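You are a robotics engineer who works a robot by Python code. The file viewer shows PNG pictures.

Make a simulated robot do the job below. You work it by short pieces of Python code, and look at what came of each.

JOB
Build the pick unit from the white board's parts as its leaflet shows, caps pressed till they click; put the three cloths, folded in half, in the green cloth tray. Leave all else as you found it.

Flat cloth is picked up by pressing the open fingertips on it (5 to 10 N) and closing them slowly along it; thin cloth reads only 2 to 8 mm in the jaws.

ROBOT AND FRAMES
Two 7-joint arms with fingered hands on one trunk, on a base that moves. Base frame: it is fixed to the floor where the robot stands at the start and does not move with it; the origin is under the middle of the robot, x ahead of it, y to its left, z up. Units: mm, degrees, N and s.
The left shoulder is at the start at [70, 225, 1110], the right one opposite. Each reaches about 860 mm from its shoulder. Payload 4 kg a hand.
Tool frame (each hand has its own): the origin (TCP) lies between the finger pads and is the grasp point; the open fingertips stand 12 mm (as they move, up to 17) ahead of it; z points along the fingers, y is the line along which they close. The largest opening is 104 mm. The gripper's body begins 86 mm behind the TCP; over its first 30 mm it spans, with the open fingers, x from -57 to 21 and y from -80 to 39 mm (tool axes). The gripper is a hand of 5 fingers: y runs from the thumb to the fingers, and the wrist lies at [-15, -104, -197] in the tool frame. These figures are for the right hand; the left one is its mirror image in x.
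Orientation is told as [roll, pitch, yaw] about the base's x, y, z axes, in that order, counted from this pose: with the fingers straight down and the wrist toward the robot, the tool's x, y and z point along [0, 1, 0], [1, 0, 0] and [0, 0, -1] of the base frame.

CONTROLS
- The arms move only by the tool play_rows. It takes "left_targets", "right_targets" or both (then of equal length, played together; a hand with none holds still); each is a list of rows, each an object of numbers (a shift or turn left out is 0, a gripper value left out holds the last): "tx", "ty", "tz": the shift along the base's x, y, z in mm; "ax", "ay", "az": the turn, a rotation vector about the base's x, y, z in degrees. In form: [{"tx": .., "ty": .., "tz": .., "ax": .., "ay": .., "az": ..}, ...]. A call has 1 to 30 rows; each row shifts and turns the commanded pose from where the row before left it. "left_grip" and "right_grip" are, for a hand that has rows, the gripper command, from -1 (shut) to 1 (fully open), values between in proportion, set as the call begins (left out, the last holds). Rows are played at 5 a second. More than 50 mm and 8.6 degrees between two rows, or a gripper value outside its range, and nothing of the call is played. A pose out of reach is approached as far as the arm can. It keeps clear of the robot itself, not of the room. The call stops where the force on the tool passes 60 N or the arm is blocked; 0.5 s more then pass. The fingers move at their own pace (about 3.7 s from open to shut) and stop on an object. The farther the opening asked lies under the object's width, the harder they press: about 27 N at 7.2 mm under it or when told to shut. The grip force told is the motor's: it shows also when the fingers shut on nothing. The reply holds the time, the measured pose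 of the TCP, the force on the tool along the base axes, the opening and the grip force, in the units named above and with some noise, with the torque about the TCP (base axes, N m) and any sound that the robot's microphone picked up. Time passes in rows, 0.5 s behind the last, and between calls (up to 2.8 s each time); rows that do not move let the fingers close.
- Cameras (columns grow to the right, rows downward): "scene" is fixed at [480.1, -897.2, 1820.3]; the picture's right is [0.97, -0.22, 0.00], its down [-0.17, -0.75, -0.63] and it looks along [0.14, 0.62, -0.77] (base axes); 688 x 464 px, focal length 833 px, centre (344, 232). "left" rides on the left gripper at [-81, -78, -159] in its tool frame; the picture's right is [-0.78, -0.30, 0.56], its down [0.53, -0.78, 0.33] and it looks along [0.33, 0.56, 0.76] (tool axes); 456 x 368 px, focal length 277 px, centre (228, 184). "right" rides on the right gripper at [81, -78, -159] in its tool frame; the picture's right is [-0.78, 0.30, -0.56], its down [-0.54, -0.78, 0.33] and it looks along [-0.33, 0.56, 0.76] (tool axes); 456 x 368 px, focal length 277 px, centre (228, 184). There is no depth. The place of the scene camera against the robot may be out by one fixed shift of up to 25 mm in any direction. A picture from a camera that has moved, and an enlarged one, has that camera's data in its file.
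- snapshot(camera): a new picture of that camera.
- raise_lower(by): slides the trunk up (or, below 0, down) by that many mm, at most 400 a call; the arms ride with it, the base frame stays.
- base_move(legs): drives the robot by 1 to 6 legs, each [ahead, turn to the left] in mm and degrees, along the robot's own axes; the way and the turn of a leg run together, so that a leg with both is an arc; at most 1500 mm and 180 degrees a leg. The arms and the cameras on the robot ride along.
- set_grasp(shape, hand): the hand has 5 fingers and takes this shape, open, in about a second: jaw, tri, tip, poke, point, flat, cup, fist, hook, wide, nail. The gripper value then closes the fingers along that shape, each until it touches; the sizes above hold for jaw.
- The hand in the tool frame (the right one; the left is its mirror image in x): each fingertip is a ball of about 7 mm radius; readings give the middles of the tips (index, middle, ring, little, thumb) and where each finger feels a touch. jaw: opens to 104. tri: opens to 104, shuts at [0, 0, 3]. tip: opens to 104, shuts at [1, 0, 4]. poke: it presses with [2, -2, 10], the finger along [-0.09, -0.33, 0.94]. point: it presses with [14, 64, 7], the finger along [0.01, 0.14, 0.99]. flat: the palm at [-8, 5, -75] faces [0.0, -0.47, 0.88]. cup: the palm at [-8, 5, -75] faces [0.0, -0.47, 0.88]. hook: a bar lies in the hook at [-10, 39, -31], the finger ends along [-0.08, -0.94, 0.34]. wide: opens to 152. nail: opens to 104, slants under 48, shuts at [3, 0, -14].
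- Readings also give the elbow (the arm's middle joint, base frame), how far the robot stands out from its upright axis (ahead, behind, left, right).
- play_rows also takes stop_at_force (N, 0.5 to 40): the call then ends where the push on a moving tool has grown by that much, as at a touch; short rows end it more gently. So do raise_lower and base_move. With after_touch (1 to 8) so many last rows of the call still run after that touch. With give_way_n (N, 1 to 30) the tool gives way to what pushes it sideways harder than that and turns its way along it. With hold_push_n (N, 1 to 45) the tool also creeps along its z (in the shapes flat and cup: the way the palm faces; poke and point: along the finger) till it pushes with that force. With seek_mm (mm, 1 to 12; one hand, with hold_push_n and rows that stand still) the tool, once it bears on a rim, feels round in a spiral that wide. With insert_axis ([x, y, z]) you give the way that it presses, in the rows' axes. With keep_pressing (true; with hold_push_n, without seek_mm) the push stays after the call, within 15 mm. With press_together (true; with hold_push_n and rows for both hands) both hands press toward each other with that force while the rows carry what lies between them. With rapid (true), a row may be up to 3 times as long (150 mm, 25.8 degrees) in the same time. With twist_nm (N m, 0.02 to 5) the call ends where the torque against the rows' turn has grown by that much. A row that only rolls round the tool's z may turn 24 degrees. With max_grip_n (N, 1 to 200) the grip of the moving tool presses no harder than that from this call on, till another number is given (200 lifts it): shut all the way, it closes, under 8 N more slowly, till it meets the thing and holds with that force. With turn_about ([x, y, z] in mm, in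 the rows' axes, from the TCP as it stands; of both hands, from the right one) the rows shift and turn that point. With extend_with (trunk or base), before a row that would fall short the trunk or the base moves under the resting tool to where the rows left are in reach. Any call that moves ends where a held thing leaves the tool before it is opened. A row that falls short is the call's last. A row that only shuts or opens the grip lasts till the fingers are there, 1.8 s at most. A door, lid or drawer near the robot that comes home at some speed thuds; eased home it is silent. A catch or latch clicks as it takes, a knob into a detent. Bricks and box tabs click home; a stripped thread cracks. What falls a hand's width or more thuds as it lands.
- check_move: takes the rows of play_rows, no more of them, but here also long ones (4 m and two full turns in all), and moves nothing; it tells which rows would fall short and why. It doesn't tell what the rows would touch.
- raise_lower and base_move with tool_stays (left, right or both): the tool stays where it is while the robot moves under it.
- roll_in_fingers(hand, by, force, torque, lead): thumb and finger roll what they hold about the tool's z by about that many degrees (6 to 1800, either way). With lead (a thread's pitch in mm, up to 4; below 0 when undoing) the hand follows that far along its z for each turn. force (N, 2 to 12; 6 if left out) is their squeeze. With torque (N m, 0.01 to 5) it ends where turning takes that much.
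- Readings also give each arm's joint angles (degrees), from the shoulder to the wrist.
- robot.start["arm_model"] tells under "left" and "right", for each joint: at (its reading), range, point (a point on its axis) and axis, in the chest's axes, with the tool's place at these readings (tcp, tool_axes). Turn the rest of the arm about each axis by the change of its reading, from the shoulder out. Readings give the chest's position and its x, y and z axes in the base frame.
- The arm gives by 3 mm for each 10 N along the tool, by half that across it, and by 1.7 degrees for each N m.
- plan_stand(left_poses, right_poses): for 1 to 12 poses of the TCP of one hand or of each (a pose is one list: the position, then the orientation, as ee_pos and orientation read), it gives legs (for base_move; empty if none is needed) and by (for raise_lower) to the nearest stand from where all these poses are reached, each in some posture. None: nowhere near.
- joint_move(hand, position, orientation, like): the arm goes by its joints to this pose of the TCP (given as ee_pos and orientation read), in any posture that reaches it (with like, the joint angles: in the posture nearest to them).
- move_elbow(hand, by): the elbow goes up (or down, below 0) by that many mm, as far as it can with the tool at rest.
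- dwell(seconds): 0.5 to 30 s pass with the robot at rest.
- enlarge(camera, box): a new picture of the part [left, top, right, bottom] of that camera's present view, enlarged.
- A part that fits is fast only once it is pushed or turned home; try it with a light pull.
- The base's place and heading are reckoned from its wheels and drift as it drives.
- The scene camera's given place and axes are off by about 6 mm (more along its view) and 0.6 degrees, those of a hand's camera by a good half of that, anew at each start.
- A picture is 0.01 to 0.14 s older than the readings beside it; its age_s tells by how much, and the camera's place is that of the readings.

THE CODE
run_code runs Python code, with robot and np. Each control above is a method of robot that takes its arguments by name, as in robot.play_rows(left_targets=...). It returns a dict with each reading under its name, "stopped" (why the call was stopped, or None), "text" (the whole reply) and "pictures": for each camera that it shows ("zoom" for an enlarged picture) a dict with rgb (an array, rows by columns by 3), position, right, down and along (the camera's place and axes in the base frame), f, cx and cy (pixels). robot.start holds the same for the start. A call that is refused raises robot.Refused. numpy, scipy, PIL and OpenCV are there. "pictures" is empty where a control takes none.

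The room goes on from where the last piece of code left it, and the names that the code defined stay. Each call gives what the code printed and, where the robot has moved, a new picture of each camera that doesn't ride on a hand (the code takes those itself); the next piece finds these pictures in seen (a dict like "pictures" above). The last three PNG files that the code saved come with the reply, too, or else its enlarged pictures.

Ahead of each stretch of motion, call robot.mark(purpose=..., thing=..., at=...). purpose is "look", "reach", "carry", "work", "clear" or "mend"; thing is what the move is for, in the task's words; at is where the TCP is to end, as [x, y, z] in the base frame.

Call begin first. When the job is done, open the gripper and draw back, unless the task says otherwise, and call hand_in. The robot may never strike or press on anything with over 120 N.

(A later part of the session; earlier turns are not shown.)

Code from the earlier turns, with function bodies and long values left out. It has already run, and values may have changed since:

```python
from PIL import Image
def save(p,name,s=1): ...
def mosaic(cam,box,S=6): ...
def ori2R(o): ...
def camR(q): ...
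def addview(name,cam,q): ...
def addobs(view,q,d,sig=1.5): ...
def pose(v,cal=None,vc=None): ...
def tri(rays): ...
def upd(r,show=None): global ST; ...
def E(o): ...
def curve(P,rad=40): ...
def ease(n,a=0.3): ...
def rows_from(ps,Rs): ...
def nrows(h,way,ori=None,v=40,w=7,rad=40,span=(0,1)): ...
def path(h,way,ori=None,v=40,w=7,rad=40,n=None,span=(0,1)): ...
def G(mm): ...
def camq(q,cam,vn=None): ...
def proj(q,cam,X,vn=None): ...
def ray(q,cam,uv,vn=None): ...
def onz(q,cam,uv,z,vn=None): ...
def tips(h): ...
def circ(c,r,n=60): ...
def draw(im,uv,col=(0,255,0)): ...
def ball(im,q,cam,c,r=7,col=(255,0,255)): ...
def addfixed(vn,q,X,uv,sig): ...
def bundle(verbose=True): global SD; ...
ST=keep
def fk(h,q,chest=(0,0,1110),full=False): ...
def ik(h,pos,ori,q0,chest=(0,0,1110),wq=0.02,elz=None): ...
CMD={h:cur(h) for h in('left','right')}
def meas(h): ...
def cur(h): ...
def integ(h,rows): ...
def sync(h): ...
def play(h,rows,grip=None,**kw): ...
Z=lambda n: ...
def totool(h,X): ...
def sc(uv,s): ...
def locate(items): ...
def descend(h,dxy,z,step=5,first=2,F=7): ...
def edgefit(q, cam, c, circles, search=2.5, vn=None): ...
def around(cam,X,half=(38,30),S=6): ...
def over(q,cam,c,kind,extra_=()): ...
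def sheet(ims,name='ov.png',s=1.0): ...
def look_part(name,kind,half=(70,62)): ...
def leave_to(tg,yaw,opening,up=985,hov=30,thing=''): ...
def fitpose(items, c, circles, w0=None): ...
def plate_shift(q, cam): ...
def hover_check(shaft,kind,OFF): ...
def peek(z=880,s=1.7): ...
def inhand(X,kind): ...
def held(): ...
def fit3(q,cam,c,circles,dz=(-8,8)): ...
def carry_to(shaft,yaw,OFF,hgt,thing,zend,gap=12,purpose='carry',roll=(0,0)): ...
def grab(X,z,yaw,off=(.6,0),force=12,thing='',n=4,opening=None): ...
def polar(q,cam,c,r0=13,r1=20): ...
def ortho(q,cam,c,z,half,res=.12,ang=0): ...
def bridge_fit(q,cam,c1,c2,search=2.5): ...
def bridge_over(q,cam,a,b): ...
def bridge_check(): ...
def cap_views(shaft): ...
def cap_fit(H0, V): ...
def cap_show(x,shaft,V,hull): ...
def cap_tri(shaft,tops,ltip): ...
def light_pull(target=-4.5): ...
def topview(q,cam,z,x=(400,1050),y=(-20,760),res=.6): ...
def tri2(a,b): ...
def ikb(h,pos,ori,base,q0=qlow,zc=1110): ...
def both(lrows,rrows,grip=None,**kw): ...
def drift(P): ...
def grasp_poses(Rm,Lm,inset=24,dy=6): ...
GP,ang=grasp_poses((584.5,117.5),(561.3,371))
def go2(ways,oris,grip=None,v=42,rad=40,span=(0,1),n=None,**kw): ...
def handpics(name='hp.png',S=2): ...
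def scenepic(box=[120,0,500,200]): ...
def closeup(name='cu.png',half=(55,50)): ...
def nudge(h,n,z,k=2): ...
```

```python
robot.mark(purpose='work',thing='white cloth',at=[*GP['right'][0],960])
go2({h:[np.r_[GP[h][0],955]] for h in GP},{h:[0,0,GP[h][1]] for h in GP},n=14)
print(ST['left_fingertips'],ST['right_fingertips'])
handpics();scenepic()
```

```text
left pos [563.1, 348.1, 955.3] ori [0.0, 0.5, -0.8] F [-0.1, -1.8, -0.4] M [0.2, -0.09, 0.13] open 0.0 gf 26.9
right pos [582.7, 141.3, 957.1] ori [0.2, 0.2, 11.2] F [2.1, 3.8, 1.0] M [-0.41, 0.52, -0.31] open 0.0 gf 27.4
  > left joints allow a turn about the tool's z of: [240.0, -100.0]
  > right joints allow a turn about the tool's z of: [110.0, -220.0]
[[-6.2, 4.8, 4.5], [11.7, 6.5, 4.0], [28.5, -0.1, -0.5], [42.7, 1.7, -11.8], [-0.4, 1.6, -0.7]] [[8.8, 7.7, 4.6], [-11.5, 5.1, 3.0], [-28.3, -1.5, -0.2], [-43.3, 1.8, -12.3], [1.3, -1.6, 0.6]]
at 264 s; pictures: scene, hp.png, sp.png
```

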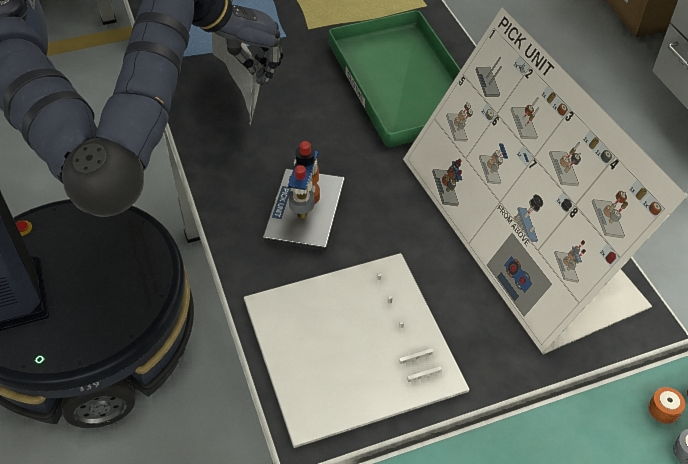

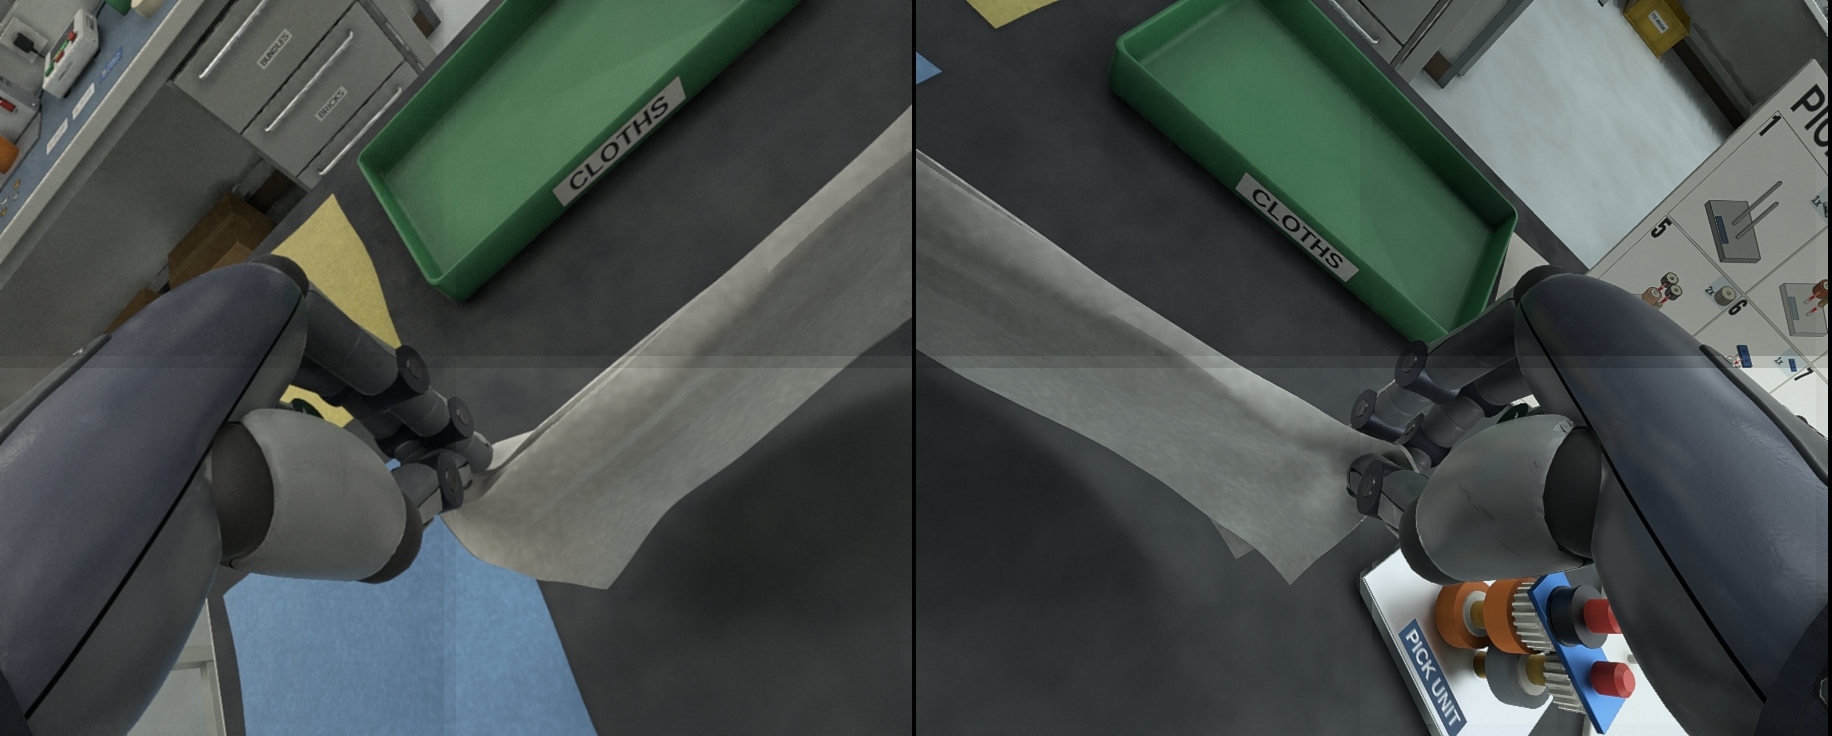

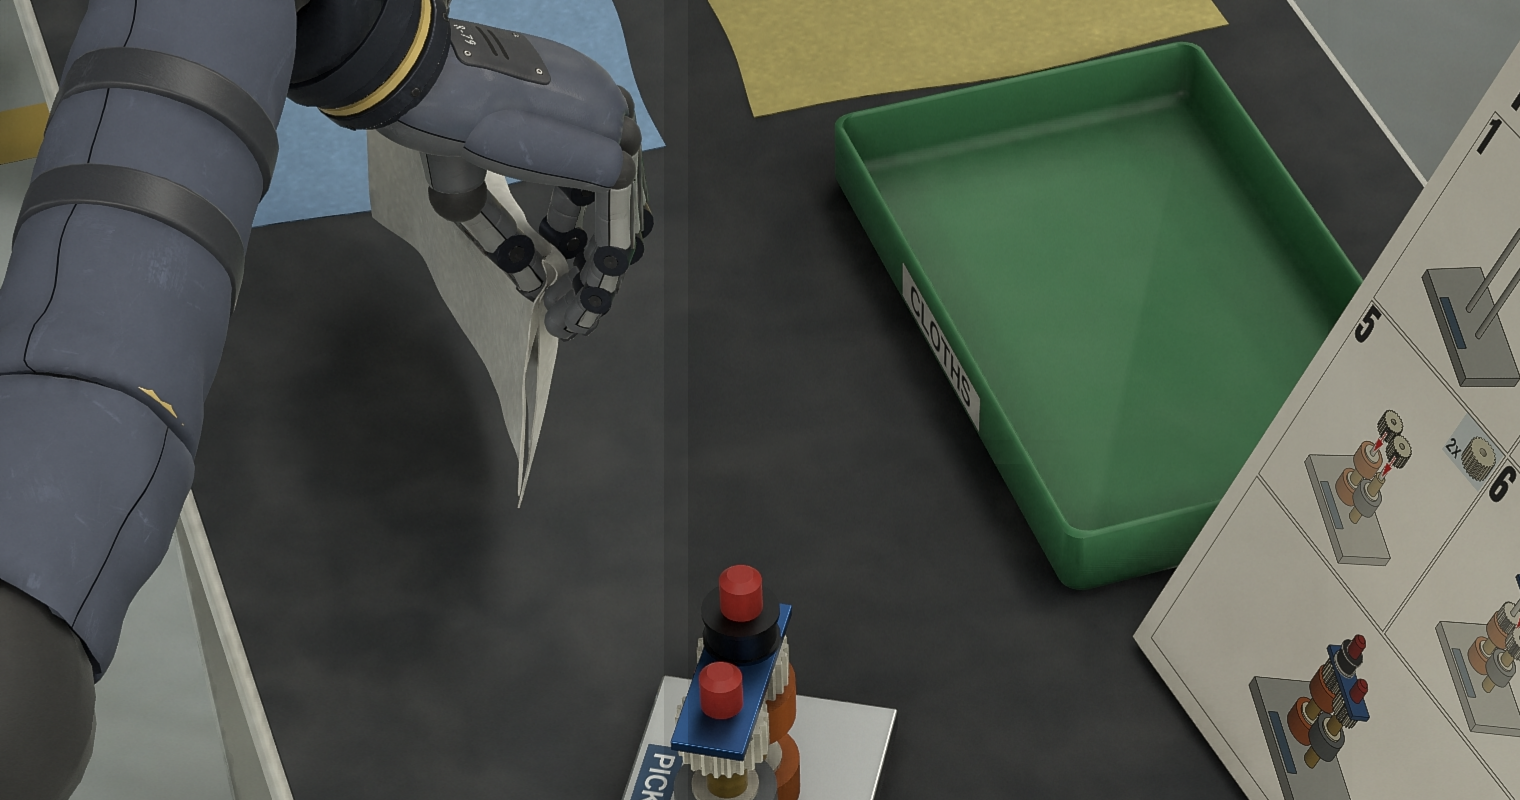

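```python
Lq=mosaic('left',[0,0,456,368],S=2);Rq=mosaic('right',[0,0,456,368],S=2);Sq=mosaic('scene',[120,0,500,200],S=4)
DR=np.array([-1.6,2.6,0])
def tri3(*it):
    rays=[]
    for q,cam,uv in it:
        p,d=ray(q,cam,uv);rays.append((p+(DR if cam=='scene' else 0),d))
    X=tri(rays);return X.round(0),[round(float(np.linalg.norm(np.cross(X-p,d/np.linalg.norm(d)))),1) for p,d in rays]
print('near layer right',tri3((Rq,'right',(1290-916,583)),(Sq,'scene',(519,507))),tri3((Rq,'right',(1290-916,583)),(Sq,'scene',(523,485))))
print('far layer right',tri3((Rq,'right',(1237-916,558)),(Sq,'scene',(519,507))),tri3((Rq,'right',(1237-916,558)),(Sq,'scene',(523,485))))
print('near layer left',tri3((Lq,'left',(607,589)),(Sq,'scene',(371,219))))
sheet([mosaic('scene',[195,20,285,135],S=6)['rgb'],mosaic('left',[195,160,340,310],S=5)['rgb'],mosaic('right',[130,190,260,310],S=5)['rgb']],'cu.png')
```

```text
near layer right (array([562., 111., 868.]), [1.2, 1.2]) (array([563., 114., 876.]), [1.4, 1.4])
far layer right (array([563., 133., 848.]), [0.1, 0.1]) (array([563., 136., 856.]), [2.5, 2.5])
near layer left (array([529., 356., 834.]), [0.2, 0.2])
at 264 s; pictures: cu.png
```

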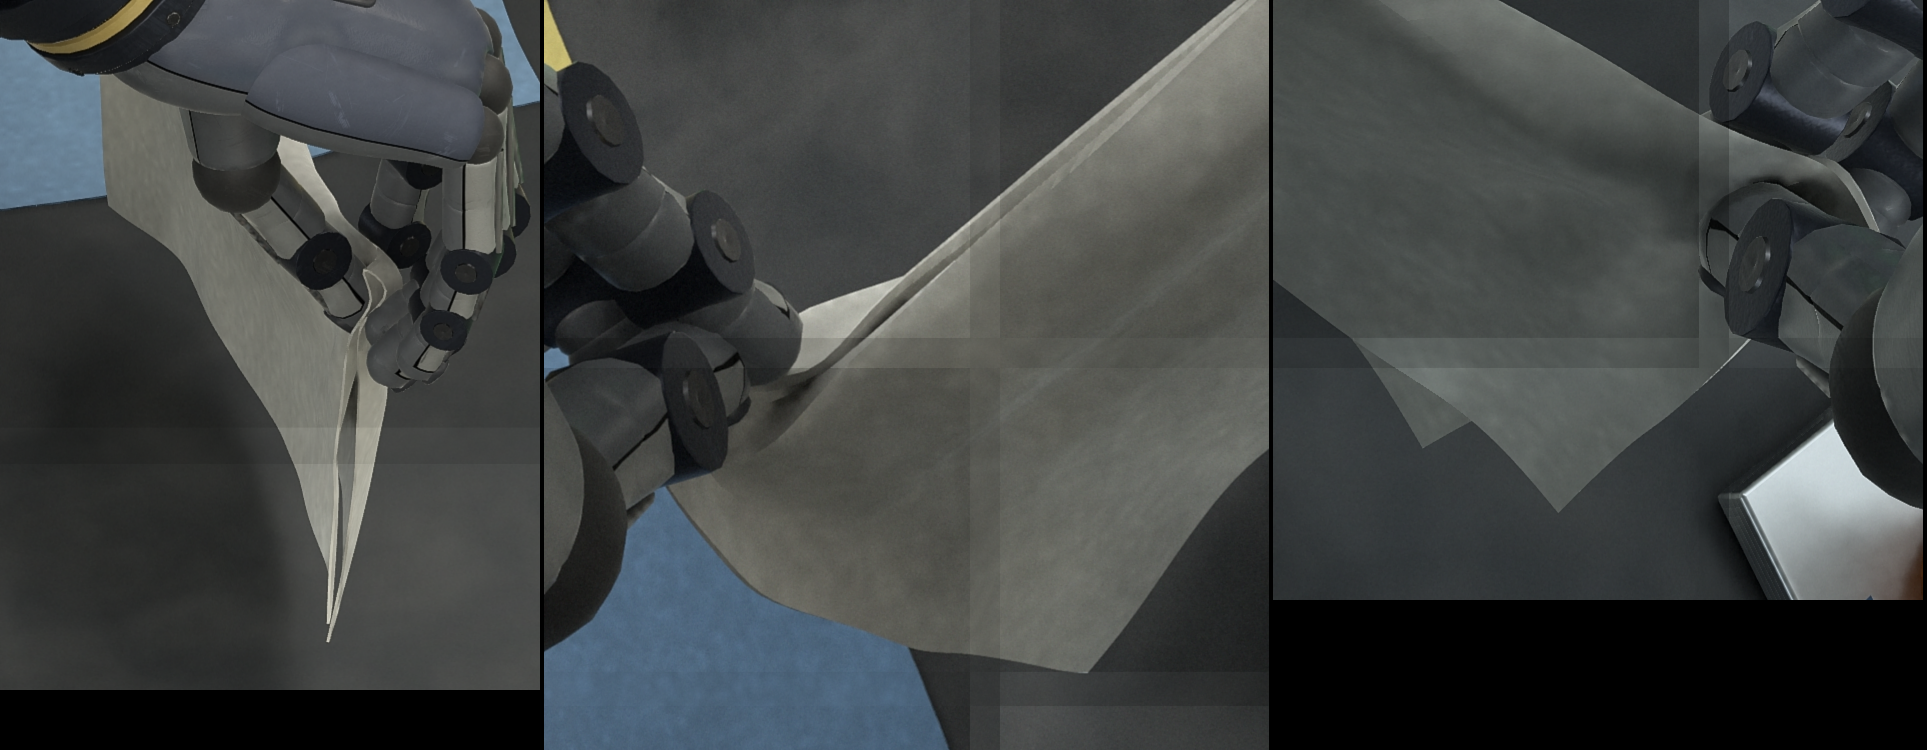

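```python
TC=np.array([866,235.]);ta=np.radians(6.3);U=np.array([np.cos(ta),np.sin(ta)]);W=np.array([-U[1],U[0]])
def T3(u,w,z): return np.r_[TC+U*u+W*w,z]
hs=102.8;w0=-2
ways=dict(left=[T3(-170,w0+hs,985),T3(-72,w0+hs,962),T3(42,w0+hs,838),T3(58,w0+hs,824)],
          right=[T3(-173,w0-hs,985),T3(-80,w0-hs,958),T3(24,w0-hs,838),T3(38,w0-hs,824)])
oris=dict(left=[0,-22,0],right=[0,-8,12])
rows={h:path(h,ways[h],oris[h],rad=30,n=28,span=(.15,.85)) for h in ways}
c=robot.check_move(left_targets=rows['left'],right_targets=rows['right'])['text'];print(c)
print([round(np.linalg.norm([x['tx'],x['ty'],x['tz']])) for x in rows['left']])
if c.startswith('every'):
    robot.mark(purpose='carry',thing='white cloth',at=ways['right'][-1].tolist())
    both(rows['left'],rows['right'])
    print(ST['left_elbow'],ST['right_elbow'],ST['left_joint angles'])
    handpics();scenepic([280,0,500,170])
```

```text
every row is in reach
left fingertips at the last pose, as now bent (base frame): [[919.0, 335.0, 822.0], [921.0, 353.0, 823.0], [913.0, 370.0, 824.0], [910.0, 384.0, 836.0], [914.0, 342.0, 826.0]]
right fingertips at the last pose, as now bent (base frame): [[922.0, 146.0, 822.0], [923.0, 125.0, 823.0], [920.0, 108.0, 826.0], [925.0, 94.0, 838.0], [914.0, 136.0, 826.0]]
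[1, 4, 6, 9, 11, 14, 16, 19, 21, 21, 21, 21, 21, 21, 21, 21, 21, 21, 21, 21, 19, 16, 14, 11, 9, 6, 4, 1]
left pos [911.7, 341.4, 824.0] ori [0.0, -22.2, 0.0] F [0.7, -0.2, -0.1] M [-0.09, 0.13, -0.03] open 0.0 gf 27.2
right pos [915.1, 135.0, 828.8] ori [-0.3, -7.9, 12.1] F [-1.9, -1.1, 4.7] M [-0.07, -0.08, 0.0] open 0.0 gf 27.0
  > right_touch: [-, -, -, [-46.6, -1.4, -5.7], -]
  > left joints allow a turn about the tool's z of: [20.0, -10.0]
  > right joints allow a turn about the tool's z of: [80.0, -40.0]
[484.0, 518.0, 1032.0] [498.0, -10.0, 1011.0] [75.6, -12.7, -91.6, 28.2, 27.6, -38.3, 67.8]
at 271 s; pictures: scene, hp.png, sp.png
```

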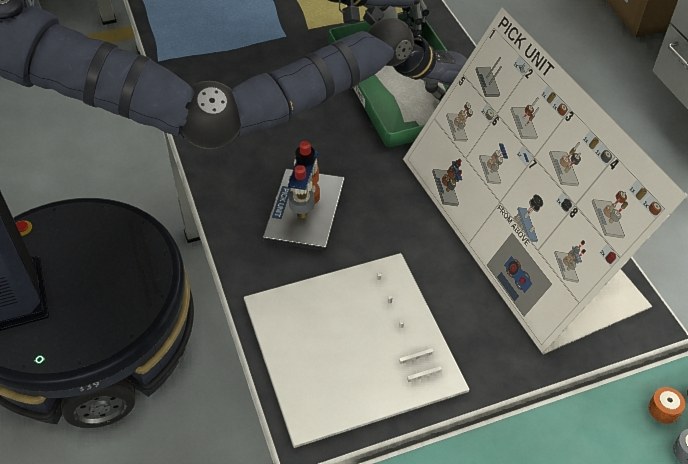

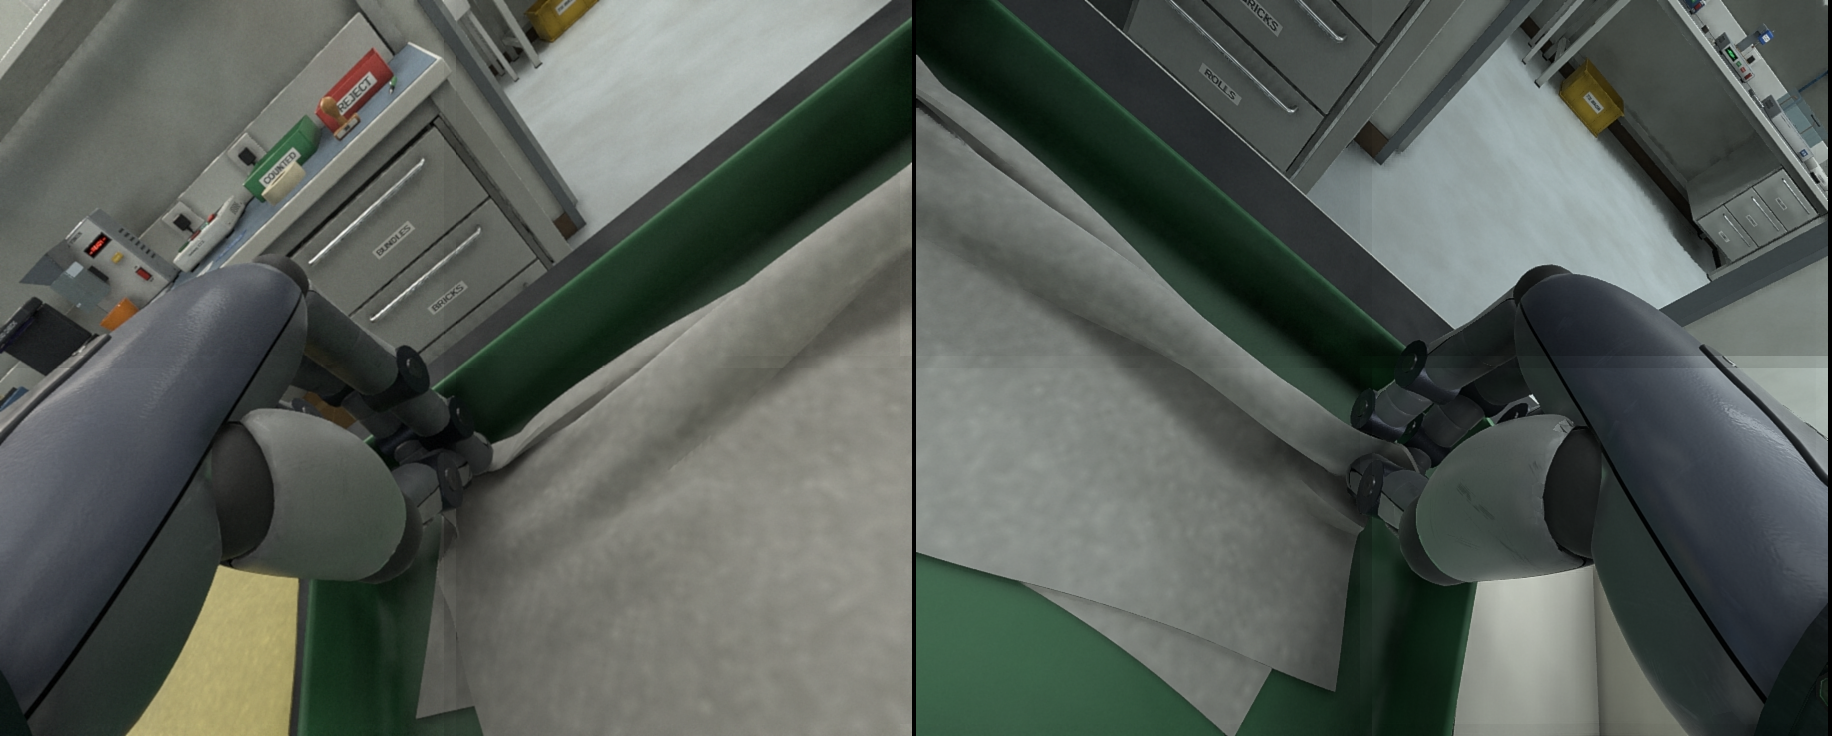

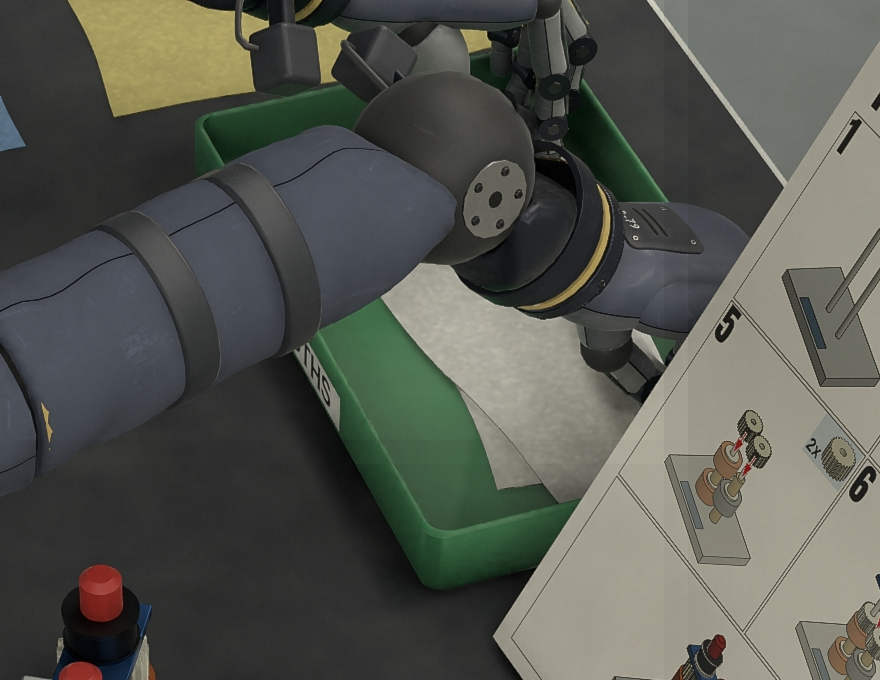

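```python
import inspect
print(cur('left'),cur('right'))
```

```text
(array([911.7, 341.4, 824. ]), Rotation.from_matrix(array([[ 0.93, -0.  , -0.38],
                            [ 0.  ,  1.  , -0.  ],
                            [ 0.38,  0.  ,  0.93]]))) (array([915.27, 135.  , 824.  ]), Rotation.from_matrix(array([[ 0.97, -0.21, -0.14],
                            [ 0.21,  0.98, -0.03],
                            [ 0.14, -0.  ,  0.99]])))
at 271 s; pictures: none, as the robot has not moved
```

```python
handpics(); scenepic([200,0,460,170])
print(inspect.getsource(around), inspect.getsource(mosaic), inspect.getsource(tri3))
```

```text
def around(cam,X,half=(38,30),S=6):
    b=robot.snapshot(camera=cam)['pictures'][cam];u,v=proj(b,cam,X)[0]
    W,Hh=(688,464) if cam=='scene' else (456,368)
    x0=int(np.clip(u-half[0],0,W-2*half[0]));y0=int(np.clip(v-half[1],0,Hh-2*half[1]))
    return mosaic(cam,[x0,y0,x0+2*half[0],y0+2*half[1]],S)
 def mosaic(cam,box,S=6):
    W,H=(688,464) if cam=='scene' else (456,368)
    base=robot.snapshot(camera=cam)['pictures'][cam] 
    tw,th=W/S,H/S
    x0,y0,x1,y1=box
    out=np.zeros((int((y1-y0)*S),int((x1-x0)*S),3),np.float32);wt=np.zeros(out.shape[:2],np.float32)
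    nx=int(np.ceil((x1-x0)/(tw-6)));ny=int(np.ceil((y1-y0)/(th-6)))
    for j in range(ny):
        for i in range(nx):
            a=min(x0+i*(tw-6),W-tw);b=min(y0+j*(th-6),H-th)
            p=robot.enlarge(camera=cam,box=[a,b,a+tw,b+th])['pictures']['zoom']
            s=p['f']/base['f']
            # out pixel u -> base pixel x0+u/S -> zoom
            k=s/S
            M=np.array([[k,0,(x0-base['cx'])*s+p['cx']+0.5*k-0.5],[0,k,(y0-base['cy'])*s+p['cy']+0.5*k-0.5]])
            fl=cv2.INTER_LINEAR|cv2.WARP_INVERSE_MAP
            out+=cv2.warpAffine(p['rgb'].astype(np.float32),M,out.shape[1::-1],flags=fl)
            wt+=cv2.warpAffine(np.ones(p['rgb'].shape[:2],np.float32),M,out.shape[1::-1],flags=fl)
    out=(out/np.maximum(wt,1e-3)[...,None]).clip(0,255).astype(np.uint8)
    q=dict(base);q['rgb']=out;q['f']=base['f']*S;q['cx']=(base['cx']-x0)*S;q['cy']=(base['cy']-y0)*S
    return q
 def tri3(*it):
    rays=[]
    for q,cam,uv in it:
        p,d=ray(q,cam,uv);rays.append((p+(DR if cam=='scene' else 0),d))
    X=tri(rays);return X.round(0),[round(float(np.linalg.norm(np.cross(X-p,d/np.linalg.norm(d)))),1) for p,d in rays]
at 271 s; pictures: hp.png, sp.png
```

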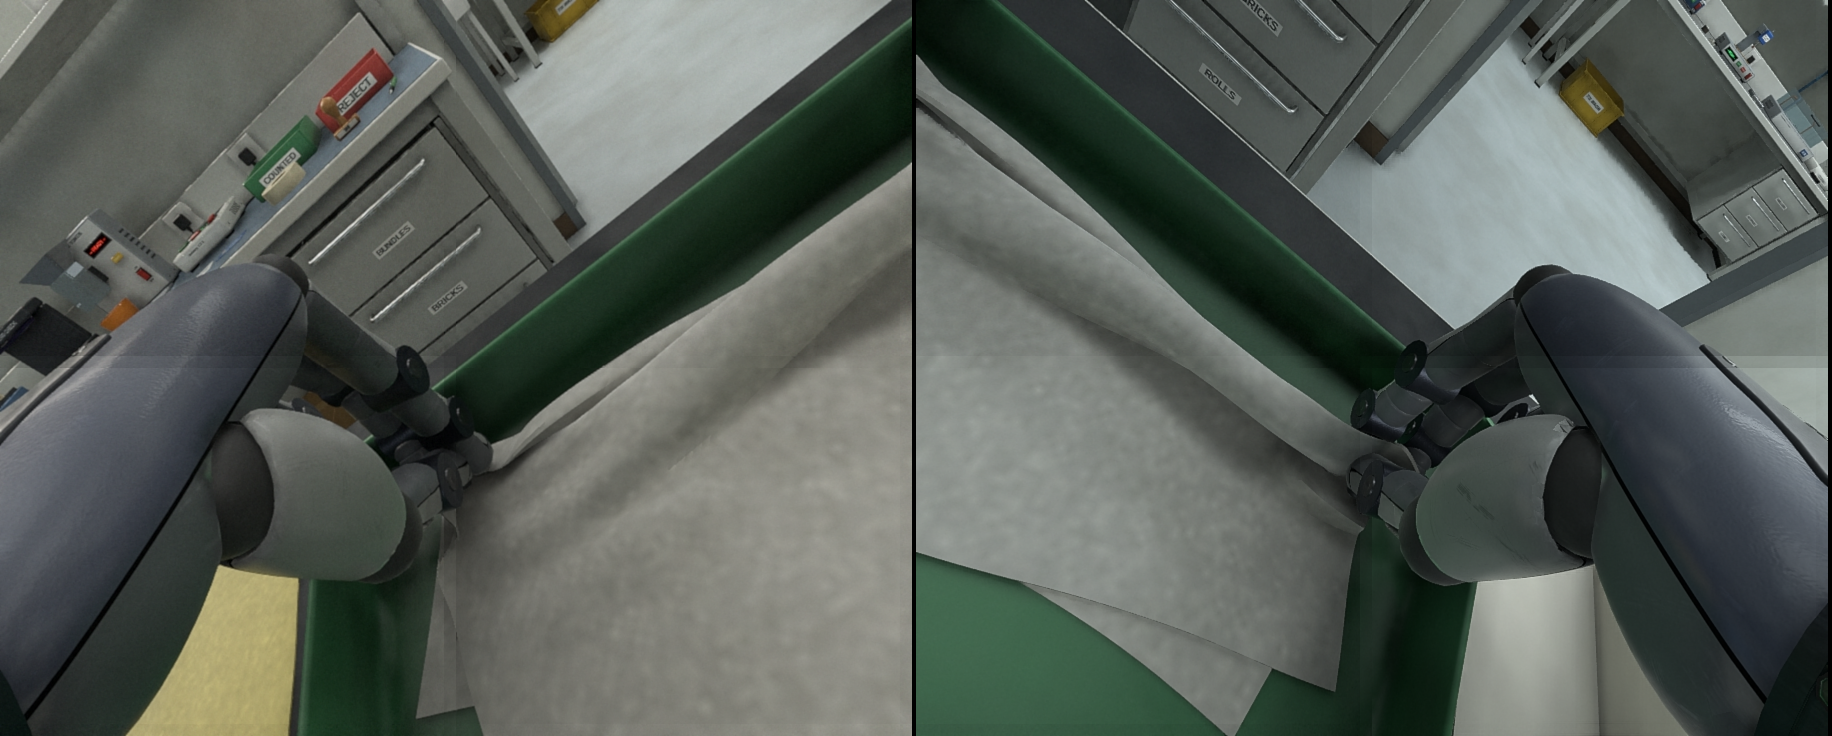

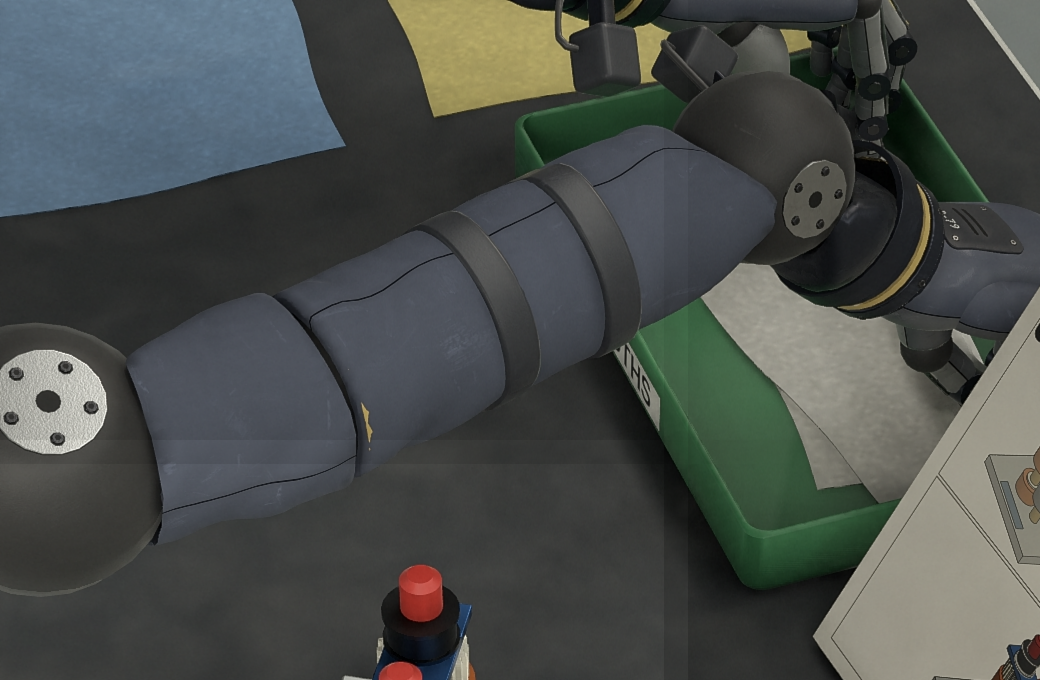

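```python
robot.mark(purpose='clear',thing='white cloth',at=[870,140,950])
pl,_=cur('left');pr,_=cur('right')
ways={'left':[pl+[4,0,45],pl+[-40,10,125]],'right':[pr+[8,2,55],pr+[-40,15,125]]}
rows={h:path(h,ways[h],{'left':[0,-10,0],'right':[0,-4,12]}[h],n=8,span=(.3,1)) for h in ways}
L=Z(4)+rows['left'];R=Z(4)+rows['right']
print(robot.check_move(left_targets=L,right_targets=R)['text'])
r=both(L,R,G(28));print(r['text'])
handpics(); scenepic([200,0,460,170])
```

```text
every row is in reach
left fingertips at the last pose, as now bent (base frame): [[878.0, 345.0, 946.0], [880.0, 363.0, 947.0], [872.0, 380.0, 949.0], [872.0, 394.0, 962.0], [874.0, 352.0, 951.0]]
right fingertips at the last pose, as now bent (base frame): [[880.0, 161.0, 946.0], [883.0, 140.0, 948.0], [880.0, 123.0, 951.0], [884.0, 109.0, 964.0], [874.0, 151.0, 951.0]]
left pos [872.7, 351.8, 949.2] ori [0.2, -10.0, 0.2] F [0.9, -0.8, -1.2] M [0.08, 0.09, -0.06] open 27.4 gf 0.1
right pos [875.4, 150.2, 950.7] ori [0.1, -3.8, 12.0] F [-0.2, 1.8, 0.4] M [-0.23, 0.14, -0.06] open 29.6 gf 0.0
  > left joints allow a turn about the tool's z of: [50.0, -30.0]
  > right joints allow a turn about the tool's z of: [90.0, -60.0]
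time_s: 274.7
left_ee_pos: [872.7, 351.8, 949.2]
left_orientation: [0.2, -10.0, 0.2]
left_ft_force: [0.9, -0.8, -1.2]
left_moment: [0.08, 0.09, -0.06]
left_opening: 27.4
left_gripper_force: 0.1
left_shape: jaw
left_fingertips: [[-5.6, 20.9, 4.4], [10.9, 20.6, 4.4], [28.4, 21.9, -0.1], [43.0, 23.9, -12.1], [0.0, -21.5, 4.0]]
left_joint angles: [88.5, -4.6, -82.8, 45.7, 48.4, -61.8, 51.9]
left_elbow: [499.0, 566.0, 1105.0]
right_ee_pos: [875.4, 150.2, 950.7]
right_orientation: [0.1, -3.8, 12.0]
right_ft_force: [-0.2, 1.8, 0.4]
right_moment: [-0.23, 0.14, -0.06]
right_opening: 29.6
right_gripper_force: 0.0
right_shape: jaw
right_fingertips: [[6.2, 20.8, 3.4], [-10.6, 21.5, 3.9], [-27.6, 22.1, 1.5], [-42.5, 23.8, -12.5], [-0.5, -21.3, 2.3]]
right_joint angles: [76.6, 38.1, -59.4, 69.6, 57.8, -68.1, 20.8]
right_elbow: [500.0, -32.0, 1058.0]
left joints allow a turn about the tool's z of: [50.0, -30.0]
right joints allow a turn about the tool's z of: [90.0, -60.0]
trunk travel left (down, up): [-606.0, 334.0]
robot x, y, heading: [123.7, 344.6, 6.0]
stands out: [800.0, 270.0, 310.0, 490.0]
chest position: [122.7, 345.2, 1110.9]
chest axes: [[0.9943, 0.1065, -0.0001], [-0.1065, 0.9943, 0.0002], [0.0002, -0.0002, 1.0]]
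at 275 s; pictures: scene, hp.png, sp.png
```

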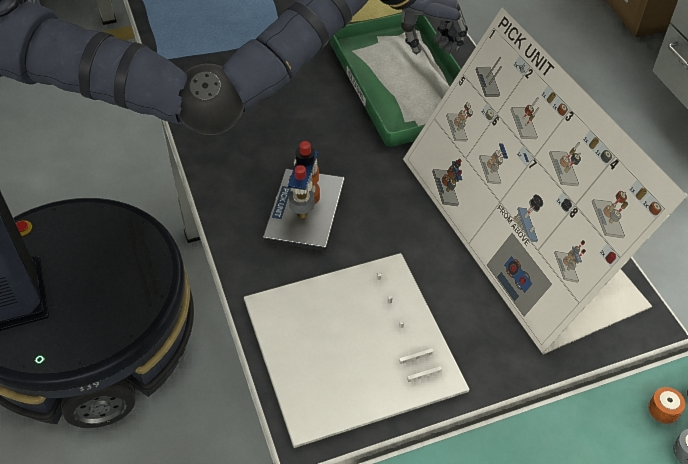

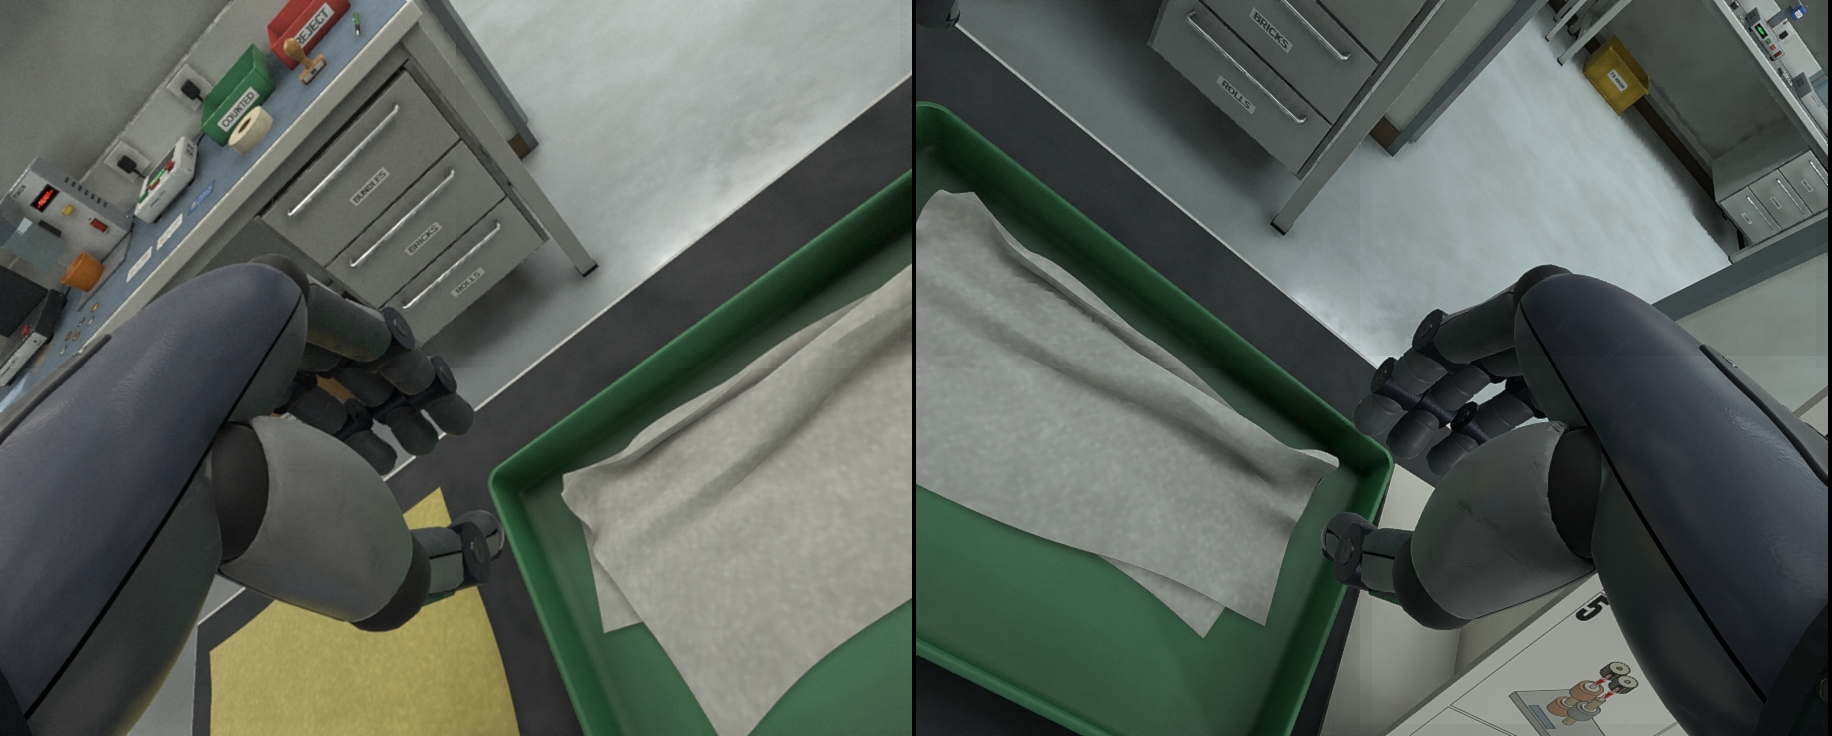

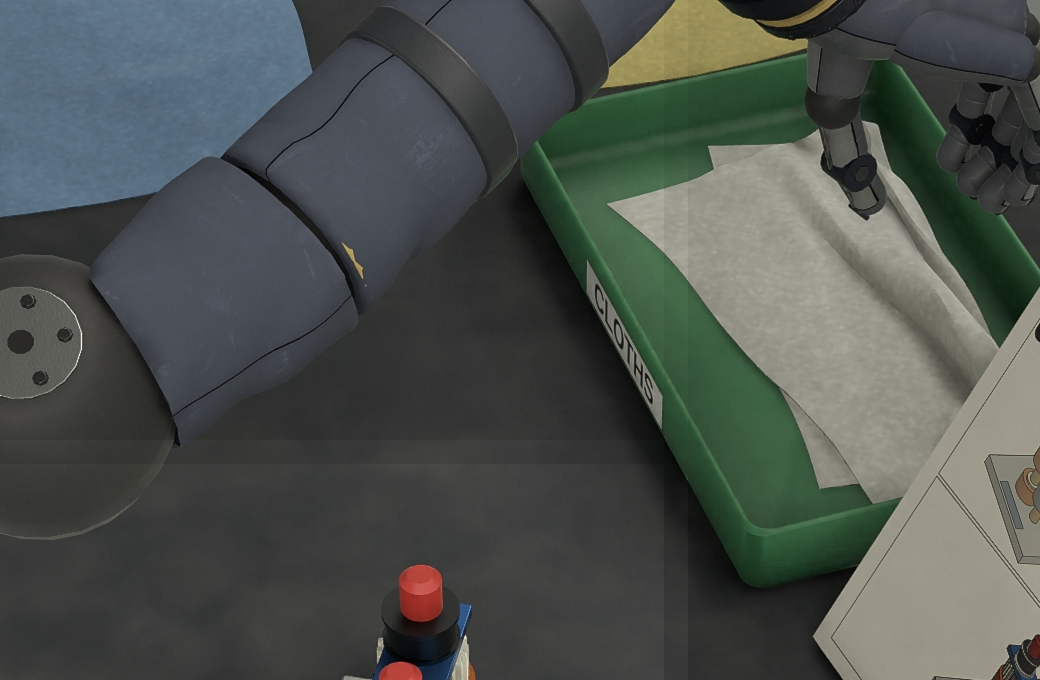

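```python
qL=mosaic('left',[0,0,456,368],S=3);qR=mosaic('right',[0,0,456,368],S=3);qS=mosaic('scene',[250,0,500,170],S=4)
ims=[topview(q,c,808,x=(740,990),y=(60,420),res=.55) for q,c in((qL,'left'),(qR,'right'),(qS,'scene'))]
save(np.hstack(ims),'tv.png') if False else Image.fromarray(np.hstack(ims)).save('tv.png')
sheet([around('right',np.array([915,115,815]),(50,45))['rgb'],around('left',np.array([915,360,815]),(50,45))['rgb']],'cu.png')
```

```text
at 275 s; pictures: tv.png, cu.png
```

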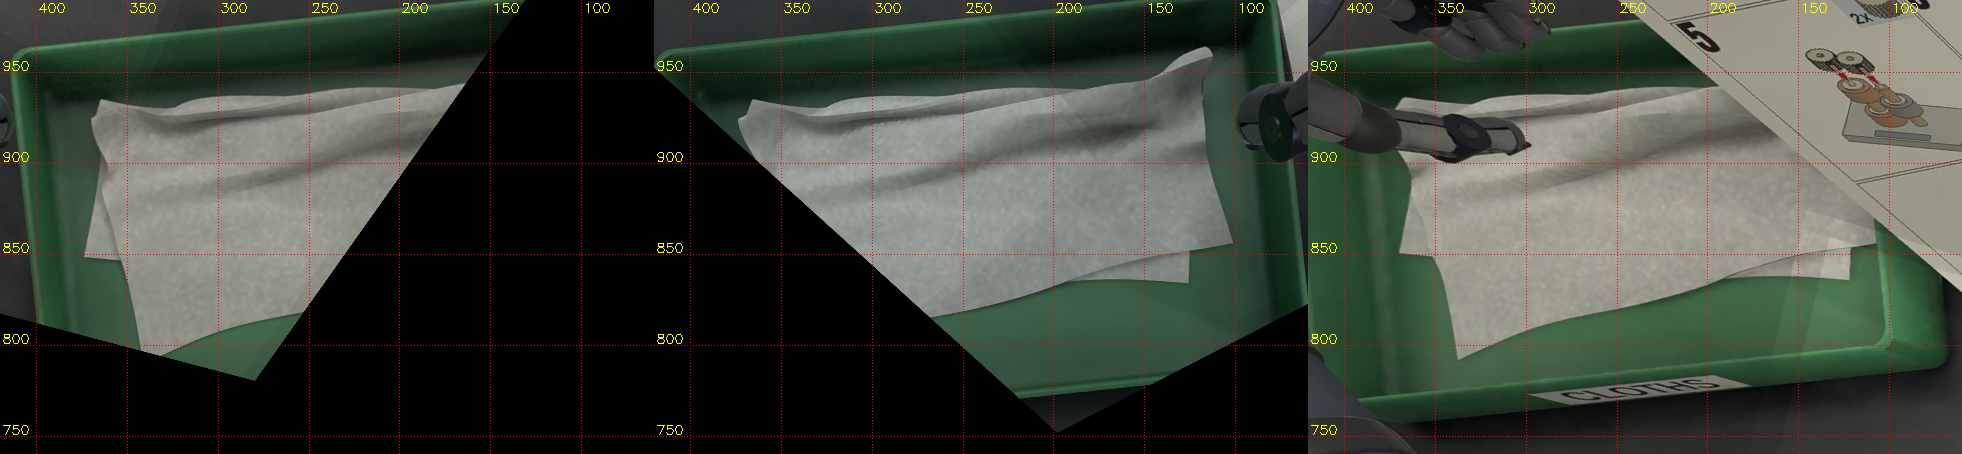

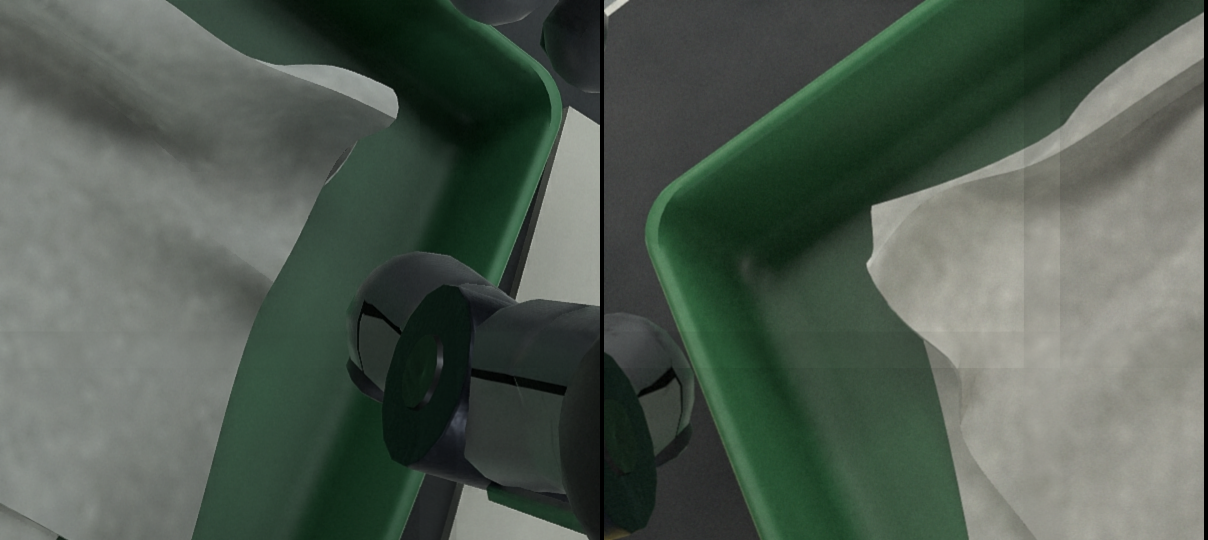

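```python
def uw(X): d=np.array(X[:2],float)-TC; return np.array([d@U,d@W]).round(1)
def thumb_tcp(tip,ori,op):
    # TCP so that the thumb tip's middle is at tip
    Rm=E(ori).as_matrix()@np.array([[0,1,0],[1,0,0],[0,0,-1]]).T
    return np.array(tip,float)-Rm@np.array([0,-(op/2+7.7),3.5])
oL=[0,-28,-26];oR=[0,-22,38]
tL=np.array([855,364,811.5]);tR=np.array([824,258,811.5])
print(uw(tL),uw(tR))
pL=thumb_tcp(tL+[0,0,10],oL,40);pR=thumb_tcp(tR+[0,0,10],oR,8)
print(pL,pR)
rows={'left':path('left',[pL+[-5,0,45],pL],oL,n=12,span=(0,.75)),'right':path('right',[pR+[0,-20,55],pR],oR,n=12,span=(0,.75))}
c=robot.check_move(left_targets=rows['left'],right_targets=rows['right']);print(c['text'])
c=robot.check_move(left_targets=rows['left']+[dict(tz=-10),dict(tx=-26,ty=-8),dict(tx=-26,ty=-8)],right_targets=rows['right']+[dict(tz=-10),dict(tx=0),dict(tx=-10,ty=5)]);print(c['text'])
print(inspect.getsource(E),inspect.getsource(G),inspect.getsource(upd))
```

```text
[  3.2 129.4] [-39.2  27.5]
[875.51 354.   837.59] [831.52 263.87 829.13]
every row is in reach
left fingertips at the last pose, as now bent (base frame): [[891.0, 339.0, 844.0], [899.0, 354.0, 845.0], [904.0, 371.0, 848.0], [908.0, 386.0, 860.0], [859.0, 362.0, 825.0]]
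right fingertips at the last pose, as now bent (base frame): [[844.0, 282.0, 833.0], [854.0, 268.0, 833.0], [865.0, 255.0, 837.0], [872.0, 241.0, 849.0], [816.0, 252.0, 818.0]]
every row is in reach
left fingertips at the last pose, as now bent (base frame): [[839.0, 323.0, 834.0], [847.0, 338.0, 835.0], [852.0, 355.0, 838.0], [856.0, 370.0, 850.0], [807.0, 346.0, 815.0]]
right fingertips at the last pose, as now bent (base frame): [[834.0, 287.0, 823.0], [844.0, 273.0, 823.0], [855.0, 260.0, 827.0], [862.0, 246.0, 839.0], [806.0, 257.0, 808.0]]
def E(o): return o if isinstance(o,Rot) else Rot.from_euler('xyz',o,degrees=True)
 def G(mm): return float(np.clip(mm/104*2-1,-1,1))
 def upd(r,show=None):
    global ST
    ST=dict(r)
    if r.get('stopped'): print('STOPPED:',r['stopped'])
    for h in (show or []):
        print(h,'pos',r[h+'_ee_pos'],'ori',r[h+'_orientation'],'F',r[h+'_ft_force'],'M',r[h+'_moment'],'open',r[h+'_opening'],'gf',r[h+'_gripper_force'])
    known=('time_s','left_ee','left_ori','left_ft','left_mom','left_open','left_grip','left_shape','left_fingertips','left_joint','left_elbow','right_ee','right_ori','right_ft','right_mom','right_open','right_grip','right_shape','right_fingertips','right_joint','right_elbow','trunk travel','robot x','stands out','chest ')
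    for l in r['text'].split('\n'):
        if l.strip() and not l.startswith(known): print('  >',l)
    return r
at 275 s; pictures: scene
```

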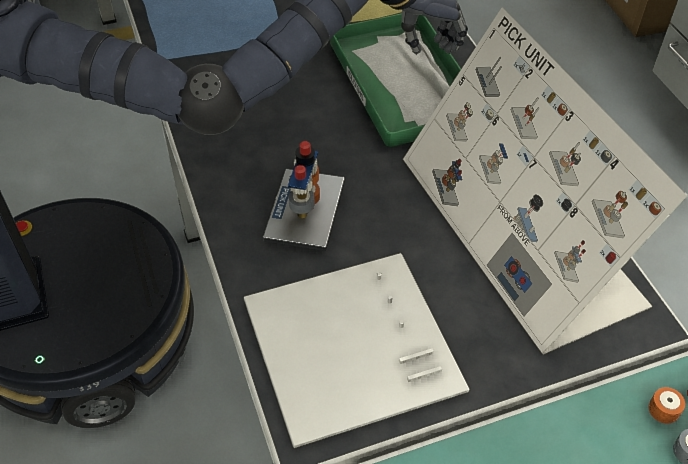

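```python
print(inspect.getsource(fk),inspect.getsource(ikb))
print(robot.start['arm_model']['right'])
q=mosaic('scene',[250,110,370,260],S=5);Image.fromarray(q['rgb']).save('a.png')
for uv in[((306-250)*5,(146-110)*5),((301-250)*5,(171-110)*5)]: print(onz(q,'scene',uv,936))
```

```text
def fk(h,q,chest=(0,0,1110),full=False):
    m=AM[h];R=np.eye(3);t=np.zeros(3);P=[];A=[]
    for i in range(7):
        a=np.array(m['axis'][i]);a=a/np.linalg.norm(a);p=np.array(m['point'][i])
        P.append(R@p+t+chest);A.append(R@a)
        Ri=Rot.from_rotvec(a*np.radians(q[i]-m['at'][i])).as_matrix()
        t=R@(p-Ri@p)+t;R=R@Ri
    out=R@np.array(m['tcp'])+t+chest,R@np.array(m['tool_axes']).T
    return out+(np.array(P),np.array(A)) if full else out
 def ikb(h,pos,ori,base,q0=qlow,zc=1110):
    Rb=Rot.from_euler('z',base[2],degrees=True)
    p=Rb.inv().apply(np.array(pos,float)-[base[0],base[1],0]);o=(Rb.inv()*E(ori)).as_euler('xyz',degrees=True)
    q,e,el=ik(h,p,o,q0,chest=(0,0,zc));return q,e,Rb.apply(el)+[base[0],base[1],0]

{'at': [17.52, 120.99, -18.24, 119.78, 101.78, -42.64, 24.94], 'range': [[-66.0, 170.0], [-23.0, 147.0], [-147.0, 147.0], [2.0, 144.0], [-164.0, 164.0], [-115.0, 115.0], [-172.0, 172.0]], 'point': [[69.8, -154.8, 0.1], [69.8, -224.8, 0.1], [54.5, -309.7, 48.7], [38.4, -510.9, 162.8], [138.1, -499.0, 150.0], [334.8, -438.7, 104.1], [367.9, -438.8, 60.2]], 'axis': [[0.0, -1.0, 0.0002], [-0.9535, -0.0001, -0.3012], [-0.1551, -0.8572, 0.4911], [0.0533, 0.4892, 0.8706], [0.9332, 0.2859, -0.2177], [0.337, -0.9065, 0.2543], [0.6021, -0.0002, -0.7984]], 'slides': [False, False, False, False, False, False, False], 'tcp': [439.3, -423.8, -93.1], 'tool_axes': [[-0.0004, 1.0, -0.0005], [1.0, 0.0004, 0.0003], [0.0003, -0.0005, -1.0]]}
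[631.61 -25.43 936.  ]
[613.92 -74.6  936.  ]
at 275 s; pictures: a.png
```

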